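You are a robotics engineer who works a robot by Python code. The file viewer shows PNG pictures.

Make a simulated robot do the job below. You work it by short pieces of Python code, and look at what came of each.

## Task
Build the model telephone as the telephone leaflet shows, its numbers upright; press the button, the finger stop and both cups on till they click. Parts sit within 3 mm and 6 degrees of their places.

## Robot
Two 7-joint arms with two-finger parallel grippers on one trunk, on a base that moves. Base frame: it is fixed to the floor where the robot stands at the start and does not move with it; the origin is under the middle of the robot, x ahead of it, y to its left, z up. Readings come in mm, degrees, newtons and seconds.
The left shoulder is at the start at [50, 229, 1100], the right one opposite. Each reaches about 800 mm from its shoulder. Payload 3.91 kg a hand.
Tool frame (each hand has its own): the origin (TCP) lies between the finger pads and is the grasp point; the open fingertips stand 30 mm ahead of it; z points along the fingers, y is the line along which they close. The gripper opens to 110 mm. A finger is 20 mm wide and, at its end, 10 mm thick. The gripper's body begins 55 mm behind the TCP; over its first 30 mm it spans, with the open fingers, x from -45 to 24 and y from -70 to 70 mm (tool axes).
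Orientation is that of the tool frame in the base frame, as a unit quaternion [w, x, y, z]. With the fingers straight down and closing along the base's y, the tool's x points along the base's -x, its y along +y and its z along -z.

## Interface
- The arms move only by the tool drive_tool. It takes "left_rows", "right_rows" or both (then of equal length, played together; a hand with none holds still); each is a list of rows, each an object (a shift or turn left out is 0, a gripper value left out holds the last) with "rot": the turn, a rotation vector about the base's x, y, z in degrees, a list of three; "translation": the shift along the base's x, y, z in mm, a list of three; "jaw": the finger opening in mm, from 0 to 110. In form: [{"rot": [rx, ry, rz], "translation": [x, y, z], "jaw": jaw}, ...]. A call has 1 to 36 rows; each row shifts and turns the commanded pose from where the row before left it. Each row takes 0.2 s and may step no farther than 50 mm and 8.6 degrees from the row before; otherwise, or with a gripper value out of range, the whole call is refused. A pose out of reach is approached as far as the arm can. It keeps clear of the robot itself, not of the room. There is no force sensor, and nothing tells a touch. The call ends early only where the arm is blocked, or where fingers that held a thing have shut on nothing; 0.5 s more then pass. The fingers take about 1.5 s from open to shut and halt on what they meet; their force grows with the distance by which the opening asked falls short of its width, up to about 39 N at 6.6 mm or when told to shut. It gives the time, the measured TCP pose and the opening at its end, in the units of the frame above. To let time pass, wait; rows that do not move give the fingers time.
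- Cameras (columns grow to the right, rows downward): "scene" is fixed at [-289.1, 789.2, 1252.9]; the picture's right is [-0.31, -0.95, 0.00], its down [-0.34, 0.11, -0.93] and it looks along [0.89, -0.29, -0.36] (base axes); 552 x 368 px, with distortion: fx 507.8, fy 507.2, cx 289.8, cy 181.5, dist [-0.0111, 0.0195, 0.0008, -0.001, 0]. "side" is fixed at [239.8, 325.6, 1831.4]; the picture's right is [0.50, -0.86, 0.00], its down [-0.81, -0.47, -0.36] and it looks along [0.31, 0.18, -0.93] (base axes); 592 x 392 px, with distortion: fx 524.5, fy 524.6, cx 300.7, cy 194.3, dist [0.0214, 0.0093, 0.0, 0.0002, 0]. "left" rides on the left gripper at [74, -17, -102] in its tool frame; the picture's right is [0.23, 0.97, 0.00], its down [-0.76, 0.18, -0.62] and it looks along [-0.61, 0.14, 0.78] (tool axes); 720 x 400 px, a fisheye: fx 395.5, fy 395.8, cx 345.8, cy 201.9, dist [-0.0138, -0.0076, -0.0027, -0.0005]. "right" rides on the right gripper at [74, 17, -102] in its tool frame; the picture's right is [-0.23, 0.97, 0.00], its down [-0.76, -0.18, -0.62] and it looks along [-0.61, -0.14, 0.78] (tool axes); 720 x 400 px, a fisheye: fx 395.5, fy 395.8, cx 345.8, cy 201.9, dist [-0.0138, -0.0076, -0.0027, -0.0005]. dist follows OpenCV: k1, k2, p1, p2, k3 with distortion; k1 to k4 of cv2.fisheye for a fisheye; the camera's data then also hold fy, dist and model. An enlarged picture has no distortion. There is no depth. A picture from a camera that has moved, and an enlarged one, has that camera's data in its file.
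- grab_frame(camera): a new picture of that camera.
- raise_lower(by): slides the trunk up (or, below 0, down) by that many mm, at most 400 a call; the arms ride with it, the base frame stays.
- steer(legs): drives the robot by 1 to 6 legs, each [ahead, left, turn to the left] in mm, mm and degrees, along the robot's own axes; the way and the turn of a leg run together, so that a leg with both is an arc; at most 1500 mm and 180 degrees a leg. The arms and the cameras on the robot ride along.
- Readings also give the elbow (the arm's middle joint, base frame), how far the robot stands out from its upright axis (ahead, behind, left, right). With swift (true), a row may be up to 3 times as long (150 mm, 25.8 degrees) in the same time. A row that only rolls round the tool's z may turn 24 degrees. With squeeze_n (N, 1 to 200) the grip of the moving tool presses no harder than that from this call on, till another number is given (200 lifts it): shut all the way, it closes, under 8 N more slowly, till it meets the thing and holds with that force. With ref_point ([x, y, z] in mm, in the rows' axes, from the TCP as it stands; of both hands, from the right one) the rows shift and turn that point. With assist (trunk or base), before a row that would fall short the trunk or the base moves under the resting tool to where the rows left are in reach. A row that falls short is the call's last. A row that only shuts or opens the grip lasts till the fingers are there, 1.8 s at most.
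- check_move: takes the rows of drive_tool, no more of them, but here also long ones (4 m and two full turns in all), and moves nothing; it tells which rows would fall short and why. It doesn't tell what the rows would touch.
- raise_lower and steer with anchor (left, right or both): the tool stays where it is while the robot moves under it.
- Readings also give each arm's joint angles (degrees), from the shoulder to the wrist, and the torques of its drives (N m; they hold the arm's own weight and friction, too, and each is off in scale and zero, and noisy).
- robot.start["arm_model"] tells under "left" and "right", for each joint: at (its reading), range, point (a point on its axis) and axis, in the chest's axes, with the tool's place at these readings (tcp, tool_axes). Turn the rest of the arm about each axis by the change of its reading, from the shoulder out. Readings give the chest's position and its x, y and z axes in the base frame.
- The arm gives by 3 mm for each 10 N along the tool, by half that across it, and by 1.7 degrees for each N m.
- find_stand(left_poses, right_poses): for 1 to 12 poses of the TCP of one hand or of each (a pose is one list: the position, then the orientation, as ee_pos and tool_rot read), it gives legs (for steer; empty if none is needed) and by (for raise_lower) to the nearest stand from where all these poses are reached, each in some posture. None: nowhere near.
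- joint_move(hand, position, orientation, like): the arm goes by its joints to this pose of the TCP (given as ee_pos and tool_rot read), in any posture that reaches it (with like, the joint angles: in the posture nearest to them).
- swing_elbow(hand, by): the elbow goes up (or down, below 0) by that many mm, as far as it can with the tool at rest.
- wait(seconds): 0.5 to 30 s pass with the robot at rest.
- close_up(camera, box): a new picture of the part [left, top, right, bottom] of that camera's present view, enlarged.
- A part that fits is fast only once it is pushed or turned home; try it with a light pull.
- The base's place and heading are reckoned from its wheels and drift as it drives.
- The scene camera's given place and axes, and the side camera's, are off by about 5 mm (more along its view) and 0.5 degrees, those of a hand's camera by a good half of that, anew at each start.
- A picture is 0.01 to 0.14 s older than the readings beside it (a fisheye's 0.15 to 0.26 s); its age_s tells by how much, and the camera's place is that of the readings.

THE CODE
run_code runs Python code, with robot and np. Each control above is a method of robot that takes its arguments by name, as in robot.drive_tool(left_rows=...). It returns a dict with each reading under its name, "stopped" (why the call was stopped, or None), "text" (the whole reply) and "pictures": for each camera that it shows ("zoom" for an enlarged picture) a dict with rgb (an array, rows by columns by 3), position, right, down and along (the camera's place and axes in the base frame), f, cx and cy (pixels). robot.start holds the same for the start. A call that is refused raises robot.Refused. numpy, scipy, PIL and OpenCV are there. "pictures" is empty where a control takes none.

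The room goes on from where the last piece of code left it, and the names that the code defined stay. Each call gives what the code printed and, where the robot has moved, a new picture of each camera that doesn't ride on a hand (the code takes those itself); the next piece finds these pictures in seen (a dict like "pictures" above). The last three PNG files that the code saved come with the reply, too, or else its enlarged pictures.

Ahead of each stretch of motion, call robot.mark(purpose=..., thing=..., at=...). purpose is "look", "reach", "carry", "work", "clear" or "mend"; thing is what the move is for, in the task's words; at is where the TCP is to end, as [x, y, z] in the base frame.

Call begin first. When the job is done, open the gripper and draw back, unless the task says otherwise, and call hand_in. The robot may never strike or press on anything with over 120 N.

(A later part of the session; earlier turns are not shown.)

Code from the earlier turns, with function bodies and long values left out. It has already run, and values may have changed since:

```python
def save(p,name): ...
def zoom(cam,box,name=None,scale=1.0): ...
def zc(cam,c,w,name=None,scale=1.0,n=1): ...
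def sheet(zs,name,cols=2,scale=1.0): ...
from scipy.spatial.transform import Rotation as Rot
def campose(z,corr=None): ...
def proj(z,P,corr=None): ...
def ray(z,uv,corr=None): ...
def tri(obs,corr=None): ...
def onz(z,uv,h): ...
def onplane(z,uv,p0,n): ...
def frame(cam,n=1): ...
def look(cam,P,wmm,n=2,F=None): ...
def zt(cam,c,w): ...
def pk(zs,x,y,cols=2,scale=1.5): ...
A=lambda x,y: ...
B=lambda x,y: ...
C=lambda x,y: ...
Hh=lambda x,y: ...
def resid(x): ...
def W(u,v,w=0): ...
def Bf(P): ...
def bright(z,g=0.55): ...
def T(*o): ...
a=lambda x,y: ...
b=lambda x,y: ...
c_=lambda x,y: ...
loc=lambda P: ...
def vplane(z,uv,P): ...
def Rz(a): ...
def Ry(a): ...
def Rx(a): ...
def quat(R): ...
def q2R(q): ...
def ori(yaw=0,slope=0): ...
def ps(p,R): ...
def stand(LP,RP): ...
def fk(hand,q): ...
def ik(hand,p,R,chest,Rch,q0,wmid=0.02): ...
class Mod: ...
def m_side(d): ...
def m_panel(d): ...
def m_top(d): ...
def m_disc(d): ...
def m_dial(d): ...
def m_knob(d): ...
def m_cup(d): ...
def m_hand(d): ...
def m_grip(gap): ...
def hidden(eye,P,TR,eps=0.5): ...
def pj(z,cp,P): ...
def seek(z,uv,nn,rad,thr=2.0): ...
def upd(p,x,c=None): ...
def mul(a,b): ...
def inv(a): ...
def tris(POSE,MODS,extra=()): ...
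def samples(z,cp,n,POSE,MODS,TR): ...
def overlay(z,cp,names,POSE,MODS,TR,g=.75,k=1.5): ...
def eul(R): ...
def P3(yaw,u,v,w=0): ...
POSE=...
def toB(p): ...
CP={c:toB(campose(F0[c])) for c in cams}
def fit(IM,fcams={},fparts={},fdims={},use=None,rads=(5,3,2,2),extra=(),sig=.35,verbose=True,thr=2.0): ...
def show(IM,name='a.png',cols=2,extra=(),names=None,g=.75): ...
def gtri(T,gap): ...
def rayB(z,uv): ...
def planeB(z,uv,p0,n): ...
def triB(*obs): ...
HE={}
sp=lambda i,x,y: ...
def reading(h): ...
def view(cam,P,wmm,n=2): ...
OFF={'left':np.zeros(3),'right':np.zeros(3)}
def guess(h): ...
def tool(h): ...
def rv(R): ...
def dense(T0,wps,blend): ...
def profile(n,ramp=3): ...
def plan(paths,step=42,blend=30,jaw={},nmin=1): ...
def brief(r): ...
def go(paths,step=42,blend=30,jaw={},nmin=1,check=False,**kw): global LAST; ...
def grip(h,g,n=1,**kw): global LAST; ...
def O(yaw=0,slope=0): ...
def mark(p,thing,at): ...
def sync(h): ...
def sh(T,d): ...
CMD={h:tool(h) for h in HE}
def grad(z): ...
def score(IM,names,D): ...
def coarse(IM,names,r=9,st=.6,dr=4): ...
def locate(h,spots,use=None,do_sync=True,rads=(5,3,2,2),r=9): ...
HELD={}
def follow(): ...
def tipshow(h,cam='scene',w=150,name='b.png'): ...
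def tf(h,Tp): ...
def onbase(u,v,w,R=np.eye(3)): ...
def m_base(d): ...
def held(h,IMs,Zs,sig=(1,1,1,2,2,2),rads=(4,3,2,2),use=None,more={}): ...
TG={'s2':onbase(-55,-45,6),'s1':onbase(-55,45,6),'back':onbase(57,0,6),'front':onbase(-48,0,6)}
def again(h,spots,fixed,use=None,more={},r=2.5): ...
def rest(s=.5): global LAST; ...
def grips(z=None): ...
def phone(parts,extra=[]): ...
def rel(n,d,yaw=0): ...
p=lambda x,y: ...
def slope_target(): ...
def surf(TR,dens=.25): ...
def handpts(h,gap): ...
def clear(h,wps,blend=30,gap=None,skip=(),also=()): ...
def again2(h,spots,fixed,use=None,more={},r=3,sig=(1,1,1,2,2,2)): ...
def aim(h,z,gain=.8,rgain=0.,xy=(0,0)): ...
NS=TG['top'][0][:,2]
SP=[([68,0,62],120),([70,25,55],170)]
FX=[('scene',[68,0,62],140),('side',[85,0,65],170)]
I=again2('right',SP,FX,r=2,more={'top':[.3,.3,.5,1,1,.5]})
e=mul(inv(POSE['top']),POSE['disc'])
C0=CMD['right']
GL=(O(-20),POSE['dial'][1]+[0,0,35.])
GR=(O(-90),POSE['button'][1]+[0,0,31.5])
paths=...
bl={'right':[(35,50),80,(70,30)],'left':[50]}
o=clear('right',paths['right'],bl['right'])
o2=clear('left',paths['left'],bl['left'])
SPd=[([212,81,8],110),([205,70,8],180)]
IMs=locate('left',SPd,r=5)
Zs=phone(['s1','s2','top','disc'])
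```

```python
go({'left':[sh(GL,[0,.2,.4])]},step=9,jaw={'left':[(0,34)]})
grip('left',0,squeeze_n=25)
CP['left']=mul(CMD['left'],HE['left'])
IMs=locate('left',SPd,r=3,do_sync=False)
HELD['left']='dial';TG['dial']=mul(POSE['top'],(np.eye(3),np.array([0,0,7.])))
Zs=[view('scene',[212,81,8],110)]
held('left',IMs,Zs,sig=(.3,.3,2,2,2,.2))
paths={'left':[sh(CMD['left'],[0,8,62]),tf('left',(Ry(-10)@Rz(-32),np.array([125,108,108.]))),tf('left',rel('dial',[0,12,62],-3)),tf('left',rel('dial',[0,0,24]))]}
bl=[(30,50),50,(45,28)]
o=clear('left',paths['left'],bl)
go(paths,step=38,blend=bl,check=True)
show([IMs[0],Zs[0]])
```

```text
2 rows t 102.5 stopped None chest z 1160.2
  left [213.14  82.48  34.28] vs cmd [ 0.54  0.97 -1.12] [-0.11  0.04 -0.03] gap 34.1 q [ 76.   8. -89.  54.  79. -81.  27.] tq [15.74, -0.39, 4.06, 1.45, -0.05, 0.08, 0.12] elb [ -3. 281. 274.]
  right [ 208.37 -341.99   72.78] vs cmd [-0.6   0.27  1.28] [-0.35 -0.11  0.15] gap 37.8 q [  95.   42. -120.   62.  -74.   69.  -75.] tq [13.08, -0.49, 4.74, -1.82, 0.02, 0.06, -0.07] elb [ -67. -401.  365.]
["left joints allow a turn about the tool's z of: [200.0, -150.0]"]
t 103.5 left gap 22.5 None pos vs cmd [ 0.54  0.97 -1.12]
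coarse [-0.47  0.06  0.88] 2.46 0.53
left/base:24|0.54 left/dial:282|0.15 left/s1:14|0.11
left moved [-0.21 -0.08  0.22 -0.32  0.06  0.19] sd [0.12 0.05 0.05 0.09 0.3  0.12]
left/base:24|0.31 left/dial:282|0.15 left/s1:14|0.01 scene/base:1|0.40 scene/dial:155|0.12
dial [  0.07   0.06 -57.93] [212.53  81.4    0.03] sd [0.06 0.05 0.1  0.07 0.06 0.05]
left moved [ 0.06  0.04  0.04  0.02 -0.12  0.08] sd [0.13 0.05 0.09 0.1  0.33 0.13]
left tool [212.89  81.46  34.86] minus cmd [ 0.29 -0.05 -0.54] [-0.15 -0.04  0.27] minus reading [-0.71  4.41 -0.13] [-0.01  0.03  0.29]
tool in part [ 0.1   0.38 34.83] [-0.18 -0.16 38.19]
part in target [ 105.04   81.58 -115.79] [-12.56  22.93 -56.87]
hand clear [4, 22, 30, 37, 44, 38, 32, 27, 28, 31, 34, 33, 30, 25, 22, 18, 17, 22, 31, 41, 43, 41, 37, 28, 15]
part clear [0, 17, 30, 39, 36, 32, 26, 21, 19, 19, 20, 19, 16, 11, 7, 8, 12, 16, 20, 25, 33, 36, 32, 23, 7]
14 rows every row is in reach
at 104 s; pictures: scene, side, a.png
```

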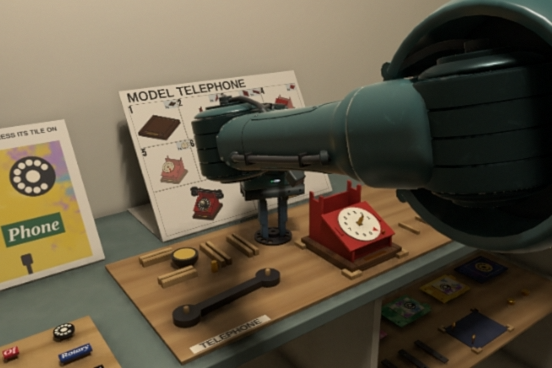

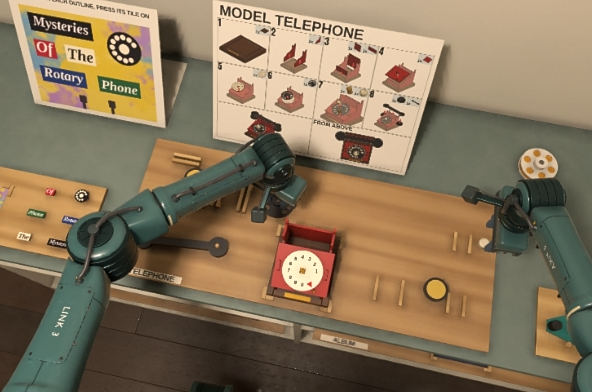

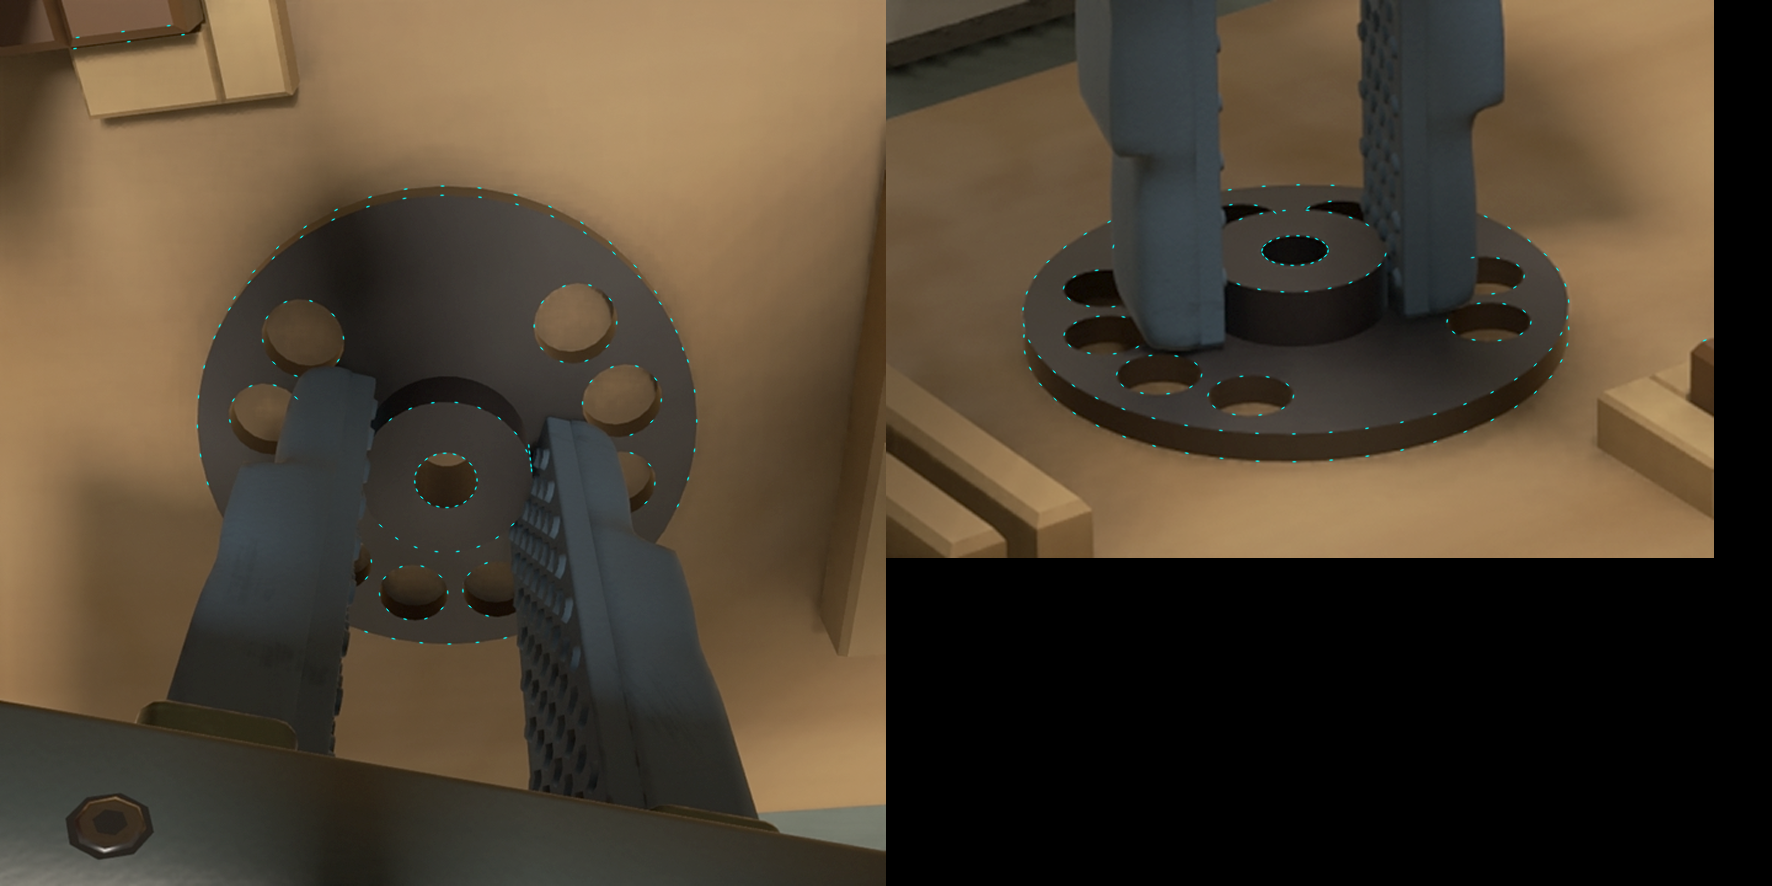

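```python
paths={'left':[sh(CMD['left'],[0,8,66]),tf('left',(Ry(-10)@Rz(-32),np.array([115,112,120.]))),tf('left',rel('dial',[0,12,64],-3)),tf('left',rel('dial',[0,0,23.5]))]}
o=clear('left',paths['left'],bl); assert o[1:-1,1].min()>13
mark('carry','dial',tf('left',TG['dial'])[1])
go(paths,step=38,blend=bl)
rest()
SP=[([62,0,75],120),([60,-25,55],170)];FX=[('scene',[62,0,72],140),('side',[85,0,75],170)]
I=again2('left',SP,FX,r=4)
show(I)
```

```text
hand clear [4, 22, 32, 40, 44, 38, 32, 30, 33, 36, 38, 38, 36, 34, 31, 28, 27, 31, 38, 46, 47, 44, 38, 29, 14]
part clear [0, 18, 31, 39, 36, 31, 25, 21, 19, 21, 23, 23, 22, 20, 19, 19, 21, 24, 27, 31, 38, 39, 34, 23, 6]
14 rows t 106.7 stopped None chest z 1160.5
  left [ 42.92  -0.59 112.76] vs cmd [-0.56 -1.15 -0.46] [ 0.12 -0.27 -0.12] gap 22.5 q [ 78.  11. -92. 111.  52. -95. 137.] tq [11.59, -0.96, 5.35, 1.49, -0.45, -0.02, 0.02] elb [ -5. 295. 286.]
  right [ 208.37 -341.99   72.68] vs cmd [-0.6   0.27  1.18] [-0.35 -0.11  0.31] gap 37.8 q [  95.   42. -120.   62.  -74.   69.  -75.] tq [13.41, -0.11, 5.15, -1.75, 0.03, 0.03, -0.1] elb [ -67. -401.  365.]
["left joints allow a turn about the tool's z of: [330.0, -60.0]"]
coarse [-0.64 -0.59 -1.25] 2.69 0.52
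coarse [-0.96  0.38  0.03] 2.61 1.5
left/base:240|0.38 left/s1:70|0.19 left/s2:116|0.24 left/back:39|0.47 left/front:13|1.10 left/top:174|0.44 left/disc:86|0.16 left/dial:287|0.30 left/hand:156|0.20 scene/base:2|0.20 scene/s1:26|0.23 scene/s2:14|0.46 scene/back:25|0.26 scene/front:6|0.43 scene/top:75|0.15 scene/disc:60|0.14 scene/dial:147|0.22 side/base:94|0.52 side/s1:37|0.20 side/s2:73|0.20 side/back:27|0.81 side/top:37|0.61 side/disc:19|0.55 side/dial:8|0.38
dial [  0.14 -25.1   -0.04] [58.27 -0.88 80.23] sd [0.07 0.06 0.07 0.03 0.02 0.03]
left moved [ 0.   -0.02  0.   -0.05 -0.03 -0.03] sd [0.01 0.02 0.01 0.06 0.05 0.06]
left tool [ 43.64  -0.52 111.72] minus cmd [ 0.16 -1.08 -1.5 ] [ 0.15 -0.08  0.11] minus reading [ 0.17  4.32 -1.27] [0.01 0.07 0.39]
tool in part [ 0.11  0.43 34.72] [-0.2  -0.23 38.16]
part in target [-0.49 -1.03 22.18] [ 0.17 -0.01  0.07]
at 107 s; pictures: scene, side, a.png
```

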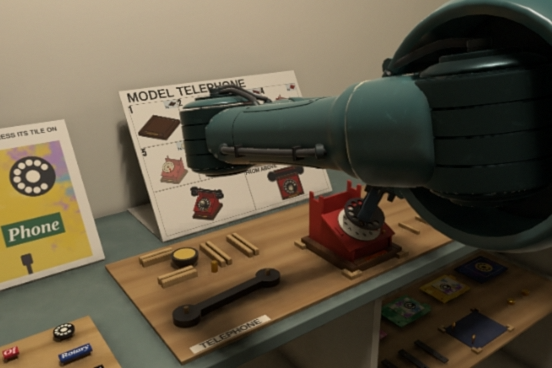

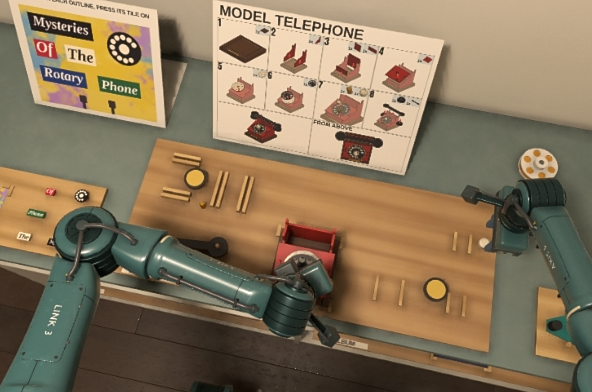

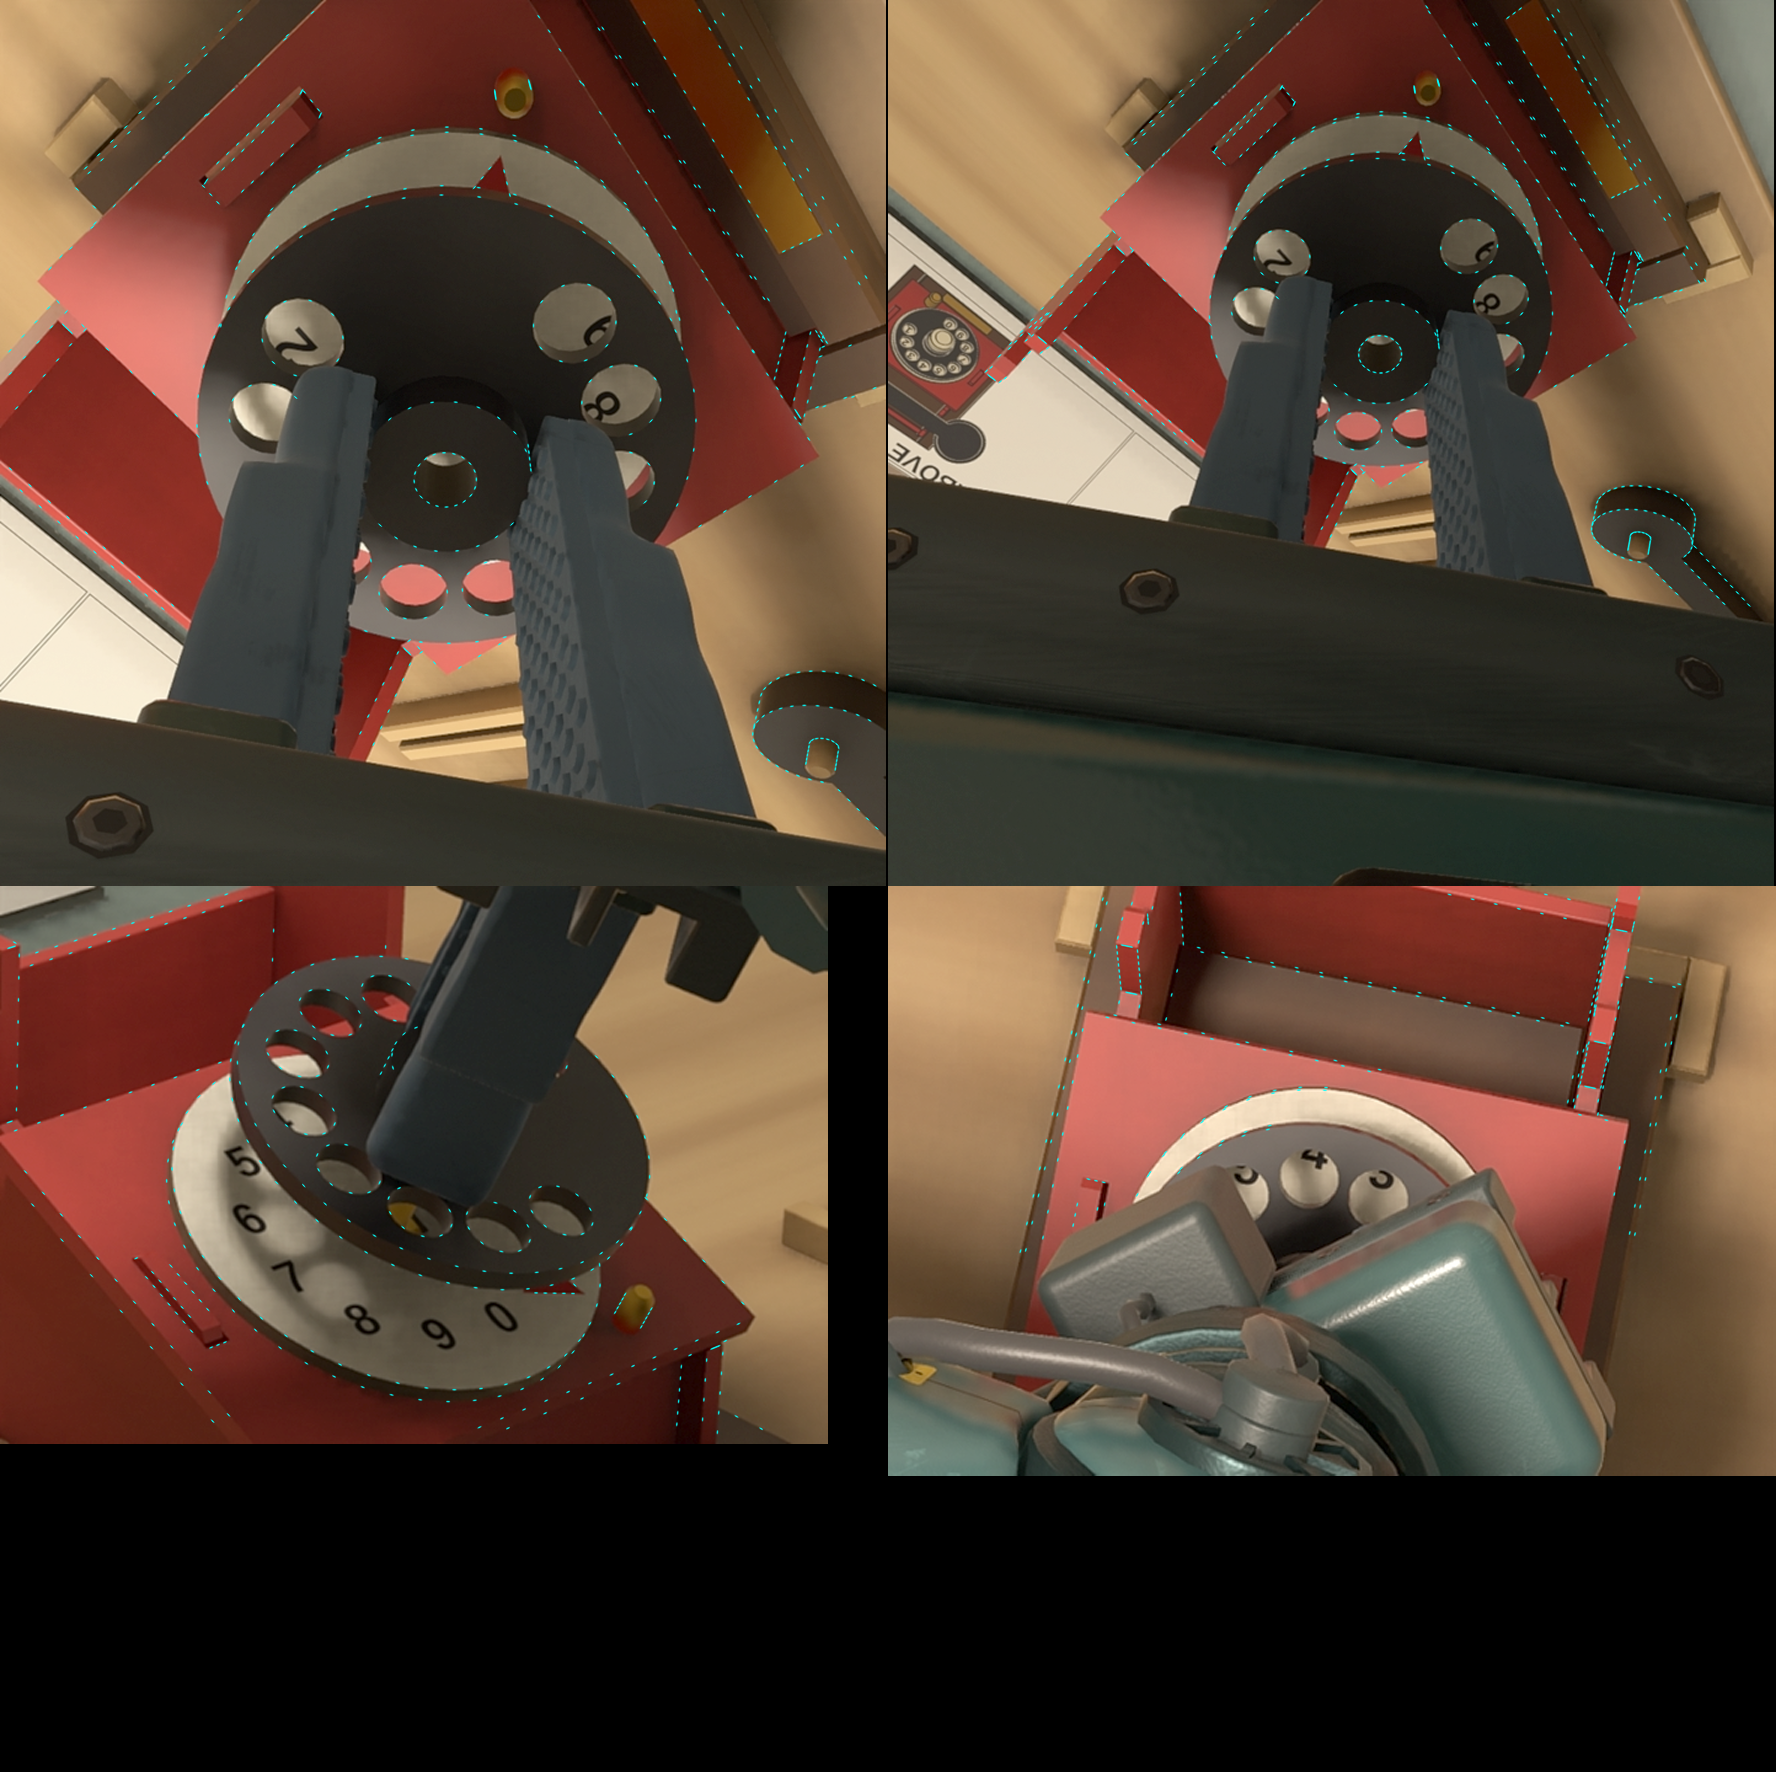

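```python
go({'left':[aim('left',18.5,.8),aim('left',9.5,.8)]},step=4.5,blend=1.5)
rest()
SP=[([66,0,68],120),([60,-25,55],170)];FX=[('scene',[66,0,66],140),('side',[85,0,65],170)]
I=again2('left',SP,FX,r=3)
show([I[0],I[2]])
```

```text
6 rows t 108.6 stopped None chest z 1160.5
  left [ 49.21   0.66 100.22] vs cmd [-0.17  0.37 -0.18] [-0.01 -0.07 -0.39] gap 22.5 q [ 77.  12. -93. 110.  51. -93. 136.] tq [11.87, -1.27, 5.39, 1.5, -0.49, 0.01, 0.04] elb [ -5. 297. 279.]
  right [ 208.37 -341.99   72.68] vs cmd [-0.6   0.27  1.18] [-0.35 -0.11  0.15] gap 37.8 q [  95.   42. -120.   62.  -74.   69.  -75.] tq [13.44, -0.65, 4.99, -1.82, 0.03, 0.03, -0.07] elb [ -67. -401.  365.]
["left joints allow a turn about the tool's z of: [330.0, -70.0]"]
coarse [-1.34  1.09  1.04] 2.42 0.65
coarse [-1.33  0.79  0.65] 2.62 1.17
left/base:247|0.33 left/s1:60|0.15 left/s2:114|0.21 left/back:40|0.24 left/front:12|1.04 left/top:184|0.47 left/disc:83|0.15 left/dial:287|0.24 left/hand:143|0.18 scene/base:9|0.58 scene/s1:39|0.34 scene/s2:15|0.30 scene/back:16|0.25 scene/front:8|0.26 scene/top:85|0.32 scene/disc:52|0.22 scene/dial:146|0.21 side/base:85|0.52 side/s1:32|0.31 side/s2:70|0.31 side/back:17|0.95 side/top:33|0.55 side/disc:15|0.50 side/dial:9|0.18
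dial [  0.12 -24.99  -0.06] [63.87  0.13 69.16] sd [0.07 0.07 0.07 0.03 0.02 0.03]
left moved [ 0.   -0.    0.   -0.02 -0.03  0.02] sd [0.01 0.02 0.01 0.06 0.04 0.06]
left tool [ 49.28   0.49 100.61] minus cmd [-0.1   0.2   0.21] [ 0.02  0.02 -0.03] minus reading [ 0.27  4.25 -0.98] [0.03 0.09 0.36]
tool in part [ 0.07  0.42 34.67] [-0.21 -0.33 38.14]
part in target [-0.12 -0.    9.78] [0.15 0.1  0.05]
at 109 s; pictures: scene, side, a.png
```

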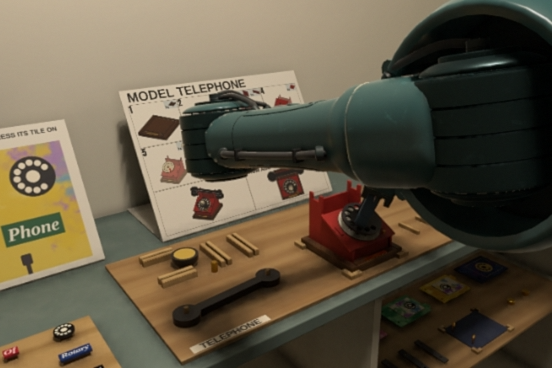

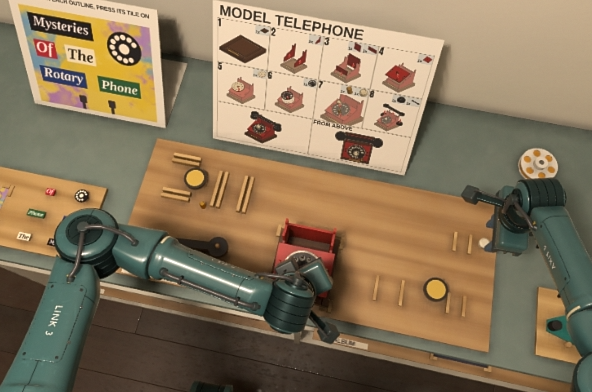

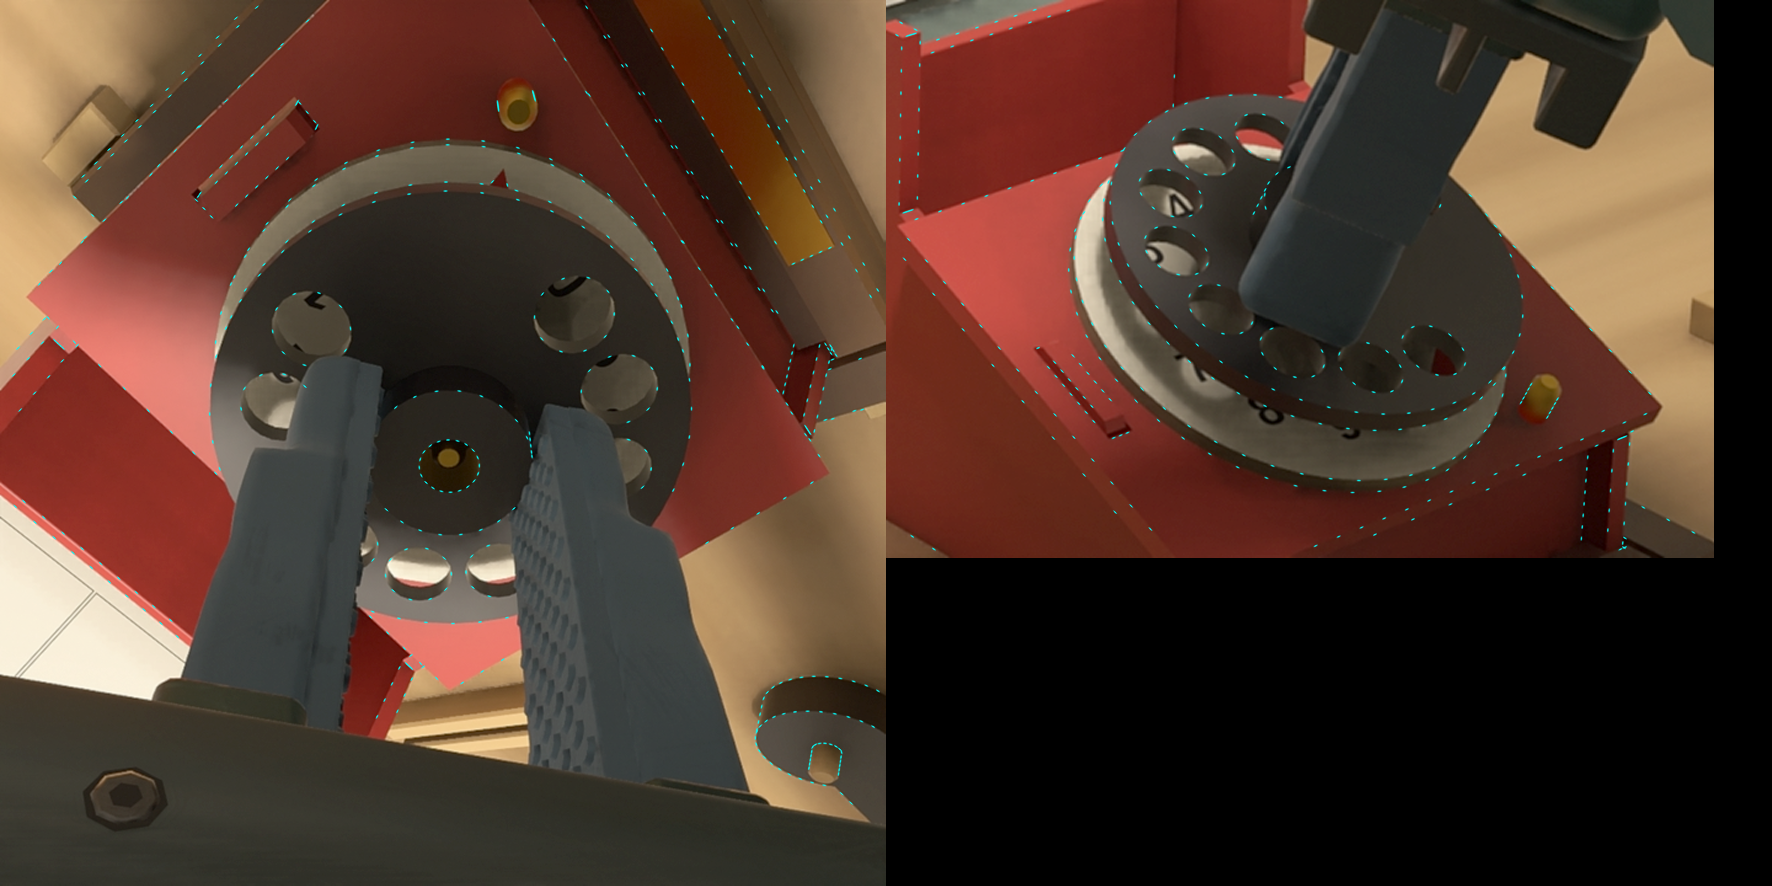

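```python
go({'left':[aim('left',-.1,.5)]},step=4)
rest()
I=again2('left',SP,FX,r=3,more={'top':[.3,.3,.5,1,1,.5],'disc':[.3,.3,.5,1,1,.5]})
e=mul(inv(POSE['top']),POSE['dial']);print(e[1],rv(e[0]))
show([I[0],I[2]])
```

```text
4 rows t 110.1 stopped None chest z 1160.5
  left [54.5  -0.01 91.41] vs cmd [ 0.97 -0.49 -0.28] [ 0.02 -0.07 -0.09] gap 22.5 q [ 76.  12. -93. 108.  50. -92. 136.] tq [11.51, -0.48, 5.46, 1.52, -0.48, 0.03, 0.04] elb [ -3. 294. 279.]
  right [ 208.37 -341.99   72.68] vs cmd [-0.6   0.27  1.18] [-0.35 -0.11  0.15] gap 37.8 q [  95.   42. -120.   62.  -74.   69.  -75.] tq [13.26, -0.36, 4.82, -1.74, 0.03, 0.03, -0.09] elb [ -67. -401.  365.]
["left joints allow a turn about the tool's z of: [330.0, -90.0]"]
coarse [ 1.7  -2.52 -0.7 ] 2.19 0.99
coarse [ 1.42 -2.49 -1.6 ] 2.4 0.8
left/base:256|0.30 left/s1:50|0.17 left/s2:110|0.17 left/back:42|0.16 left/front:14|1.13 left/top:201|0.28 left/disc:92|0.11 left/dial:282|0.22 left/hand:131|0.17 scene/base:9|0.57 scene/s1:39|0.40 scene/s2:24|0.38 scene/back:15|0.23 scene/front:8|0.21 scene/top:93|0.19 scene/disc:55|0.17 scene/dial:142|0.31 side/base:82|0.51 side/s1:31|0.27 side/s2:69|0.40 side/back:16|0.56 side/top:32|0.91 side/disc:14|0.54 side/dial:8|0.46
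dial [  0.06 -24.97  -0.07] [67.95 -0.05 61.38] sd [0.07 0.07 0.07 0.03 0.02 0.03]
top [ -0.05 -25.06  -0.14] [71.    0.05 54.15] sd [0.04 0.06 0.04 0.03 0.02 0.04]
disc [ -0.13 -25.08  -0.06] [68.95  0.02 57.67] sd [0.21 0.14 0.41 0.05 0.03 0.07]
left moved [-0.    0.01  0.    0.   -0.02  0.07] sd [0.01 0.03 0.01 0.06 0.05 0.07]
left tool [53.35  0.33 92.84] minus cmd [-0.18 -0.15  1.15] [-0.01 -0.05  0.03] minus reading [-0.66  4.61  0.45] [0.05 0.05 0.24]
tool in part [ 0.04  0.4  34.68] [-0.16 -0.41 38.18]
part in target [ 0.28 -0.17  1.01] [0.08 0.12 0.05]
[ 0.3  -0.11  7.84] [0.14 0.08 0.06]
at 111 s; pictures: scene, side, a.png
```

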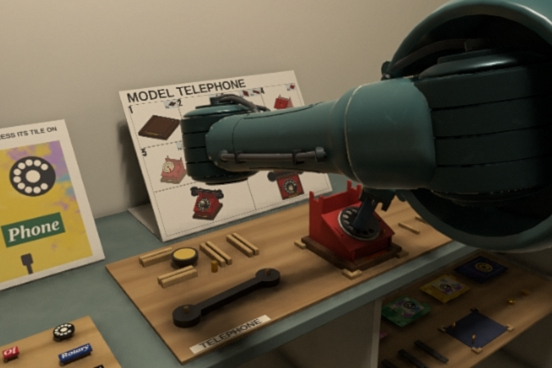

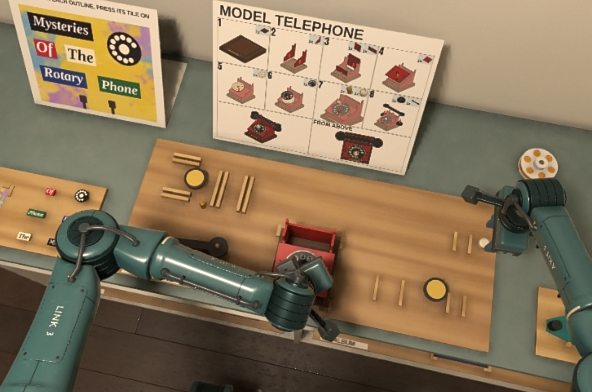

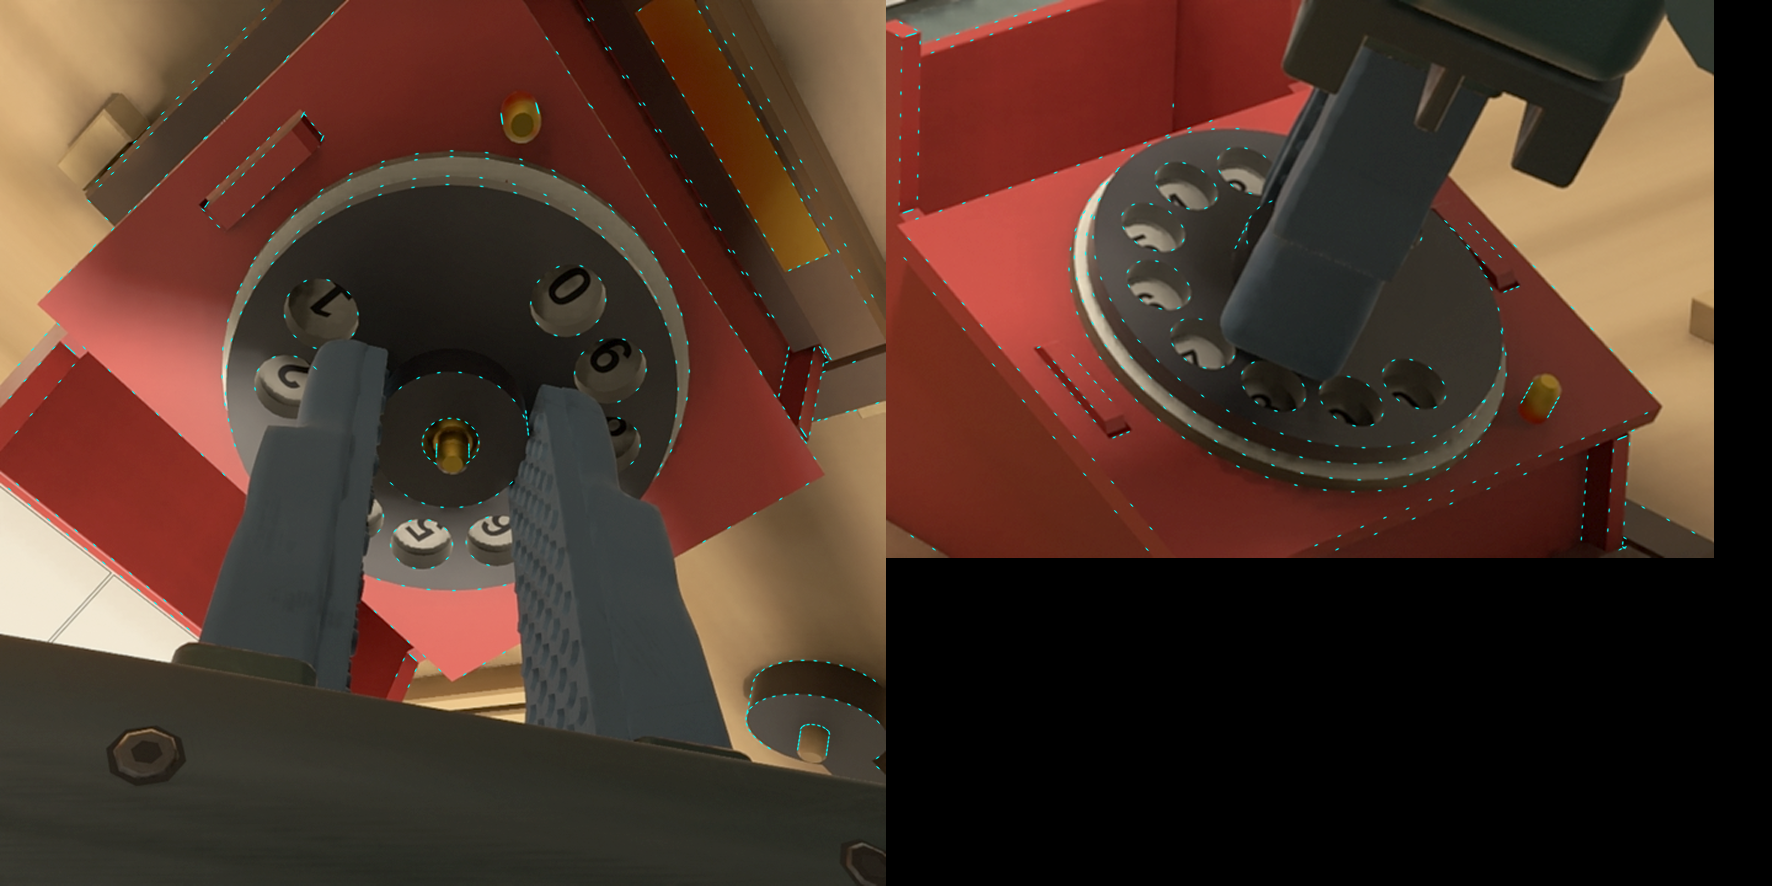

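```python
DROT={'left':np.array([.03,-.04,.28]),'right':np.array([0,0,.17])}
def guess2(h,pos=None):
    T=reading(h);R=Rot.from_rotvec(np.radians(DROT[h])).as_matrix()@T[0]
    CP[h]=mul((R,(CMD[h][1]+T[1]+OFF[h])/2 if pos is None else pos),HE[h]);follow()
def locate2(h,spots,use=None,do_sync=True,r=5):
    guess2(h);IMs=[view(h,P,w) for P,w in spots]
    u=use or [n for n in POSE if n not in HELD.values()]
    CP[h]=sh(CP[h],-coarse(IMs,u,r,st=.4,dr=3));follow()
    fit(IMs,{h:(.12,2)},use=u,rads=(5,3,2,2));follow()
    if do_sync: sync(h)
    return IMs
SPb=[([209,-342,6],60)]
IMs=locate2('right',SPb)
C0=CMD['left']
GS_=(O(-60),POSE['stop'][1]+O(-60)[:,0]*3.5+[0,0,34.8])
GR=(O(-90),POSE['button'][1]+[0,0,31.8])
paths={'left':[sh(C0,NS*52),(O(0,14),[75,125,140]),sh(GS_,[0,0,65]),sh(GS_,[0,0,22])],'right':[sh(GR,[0,0,14])]}
bl={'left':[(30,50),70,(70,28)],'right':[10]}
o=clear('left',paths['left'],bl['left'],gap=36); assert o[2:,0].min()>9
mark('clear','dial',C0[1]+NS*50)
grip('left',36); HELD.pop('left')
mark('reach','finger stop',GS_[1])
go(paths,step=46,blend=bl,jaw={'left':[(.5,23)],'right':[(0,34)]})
rest()
SPs=[([171,230,9],70),([200,245,10],150)]
I1=locate2('left',SPs);I2=locate2('right',SPb)
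print(GS_[1]-CMD['left'][1],GR[1]-CMD['right'][1])
Zs=phone(['s1','s2','top','disc','dial'])
e=mul(inv(POSE['top']),POSE['dial']);print(e[1],rv(e[0]))
show([I1[1],I2[0],Zs[0],Zs[2]])
```

```text
coarse [-1.93 -0.32  0.83] 3.22 0.28
right/button:68|0.16
right moved [-0.01 -0.01  0.    0.07  0.17  0.25] sd [0.11 0.11 0.12 0.35 0.33 0.29]
right tool [ 210.67 -341.65   71.53] minus cmd [1.7  0.61 0.03] [-0.36 -0.11  0.32] minus reading [ 1.6   4.68 -0.27] [-0.01 -0.01  0.17]
hand clear [5, 20, 31, 36, 37, 39, 35, 32, 35, 41, 50, 58, 66, 72, 77, 74, 70, 67, 64, 64, 60, 53, 44, 30, 10]
part clear [0, 9, 24, 31, 30, 24, 21, 22, 27, 34, 43, 51, 59, 65, 68, 64, 62, 59, 58, 58, 55, 49, 38, 25, 3]
t 111.2 left gap 35.6 None pos vs cmd [0.03 0.09 0.  ]
17 rows t 115.4 stopped None chest z 1160.4
  left [169.07 232.51  57.44] vs cmd [ 0.2  -0.42  0.64] [ 0.34 -0.13 -0.49] gap 22.9 q [ 80.  37. -95.  82.  84. -79. -14.] tq [14.7, 0.97, 5.47, 0.91, 0.0, -0.03, 0.09] elb [-47. 427. 308.]
  right [ 208.61 -342.11   45.83] vs cmd [-0.35  0.14  0.03] [-0.07  0.09 -0.26] gap 33.9 q [  92.   42. -120.   60.  -74.   66.  -75.] tq [13.83, 0.14, 4.68, -1.78, 0.05, 0.1, -0.08] elb [ -69. -397.  351.]
["left joints allow a turn about the tool's z of: [150.0, -190.0]", "right joints allow a turn about the tool's z of: [250.0, -90.0]"]
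coarse [-0.13  0.43  0.36] 2.47 0.43
left/stop:126|0.38 left/cupL:88|0.12
left moved [-0.05 -0.05  0.05 -0.36  0.24  0.07] sd [0.09 0.08 0.05 0.21 0.28 0.18]
left tool [168.89 232.53  57.03] minus cmd [ 0.02 -0.4   0.23] [ 0.31 -0.22 -0.16] minus reading [-0.87  4.53 -0.17] [-0.02 -0.09  0.33]
coarse [ 0.85 -0.75  0.28] 3.0 0.3
right/button:69|0.18
right moved [-0.03  0.01  0.    0.03 -0.08 -0.07] sd [0.11 0.11 0.12 0.31 0.29 0.26]
right tool [ 207.99 -341.59   45.61] minus cmd [-0.97  0.67 -0.19] [-0.03  0.01 -0.09] minus reading [ 0.89  5.24 -0.68] [-0.03  0.01  0.17]
[ -0.02   0.4  -22.23] [  0.97  -0.67 -13.81]
scene/base:186|0.50 scene/s1:120|0.17 scene/s2:67|0.17 scene/top:248|0.16 scene/disc:111|0.28 scene/dial:423|0.28 side/base:252|0.31 side/s1:105|0.21 side/s2:127|0.23 side/top:177|0.37 side/disc:117|0.57 side/dial:274|0.18
base [ 0.    0.   -0.09] [86.95  0.7   0.  ] sd [0.02 0.02 0.02]
s1 [ 0.03  0.11 -0.19] [32.49 45.79  6.12] sd [0.08 0.05 0.05 0.04 0.04 0.05]
s2 [-0.08  0.23 -0.15] [ 32.26 -44.45   6.22] sd [0.05 0.08 0.04 0.05 0.03 0.07]
top [  0.01 -25.08  -0.11] [71.14  0.11 54.  ] sd [0.03 0.05 0.03 0.03 0.02 0.03]
disc [ -0.29 -25.27  -0.06] [68.91  0.06 57.67] sd [0.45 0.13 0.91 0.04 0.03 0.08]
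dial [  0.08 -24.89  -0.17] [67.75 -0.1  60.11] sd [0.06 0.07 0.05 0.02 0.02 0.02]
[-0.48 -0.21  6.96] [ 0.04  0.19 -0.06]
at 116 s; pictures: scene, side, a.png
```

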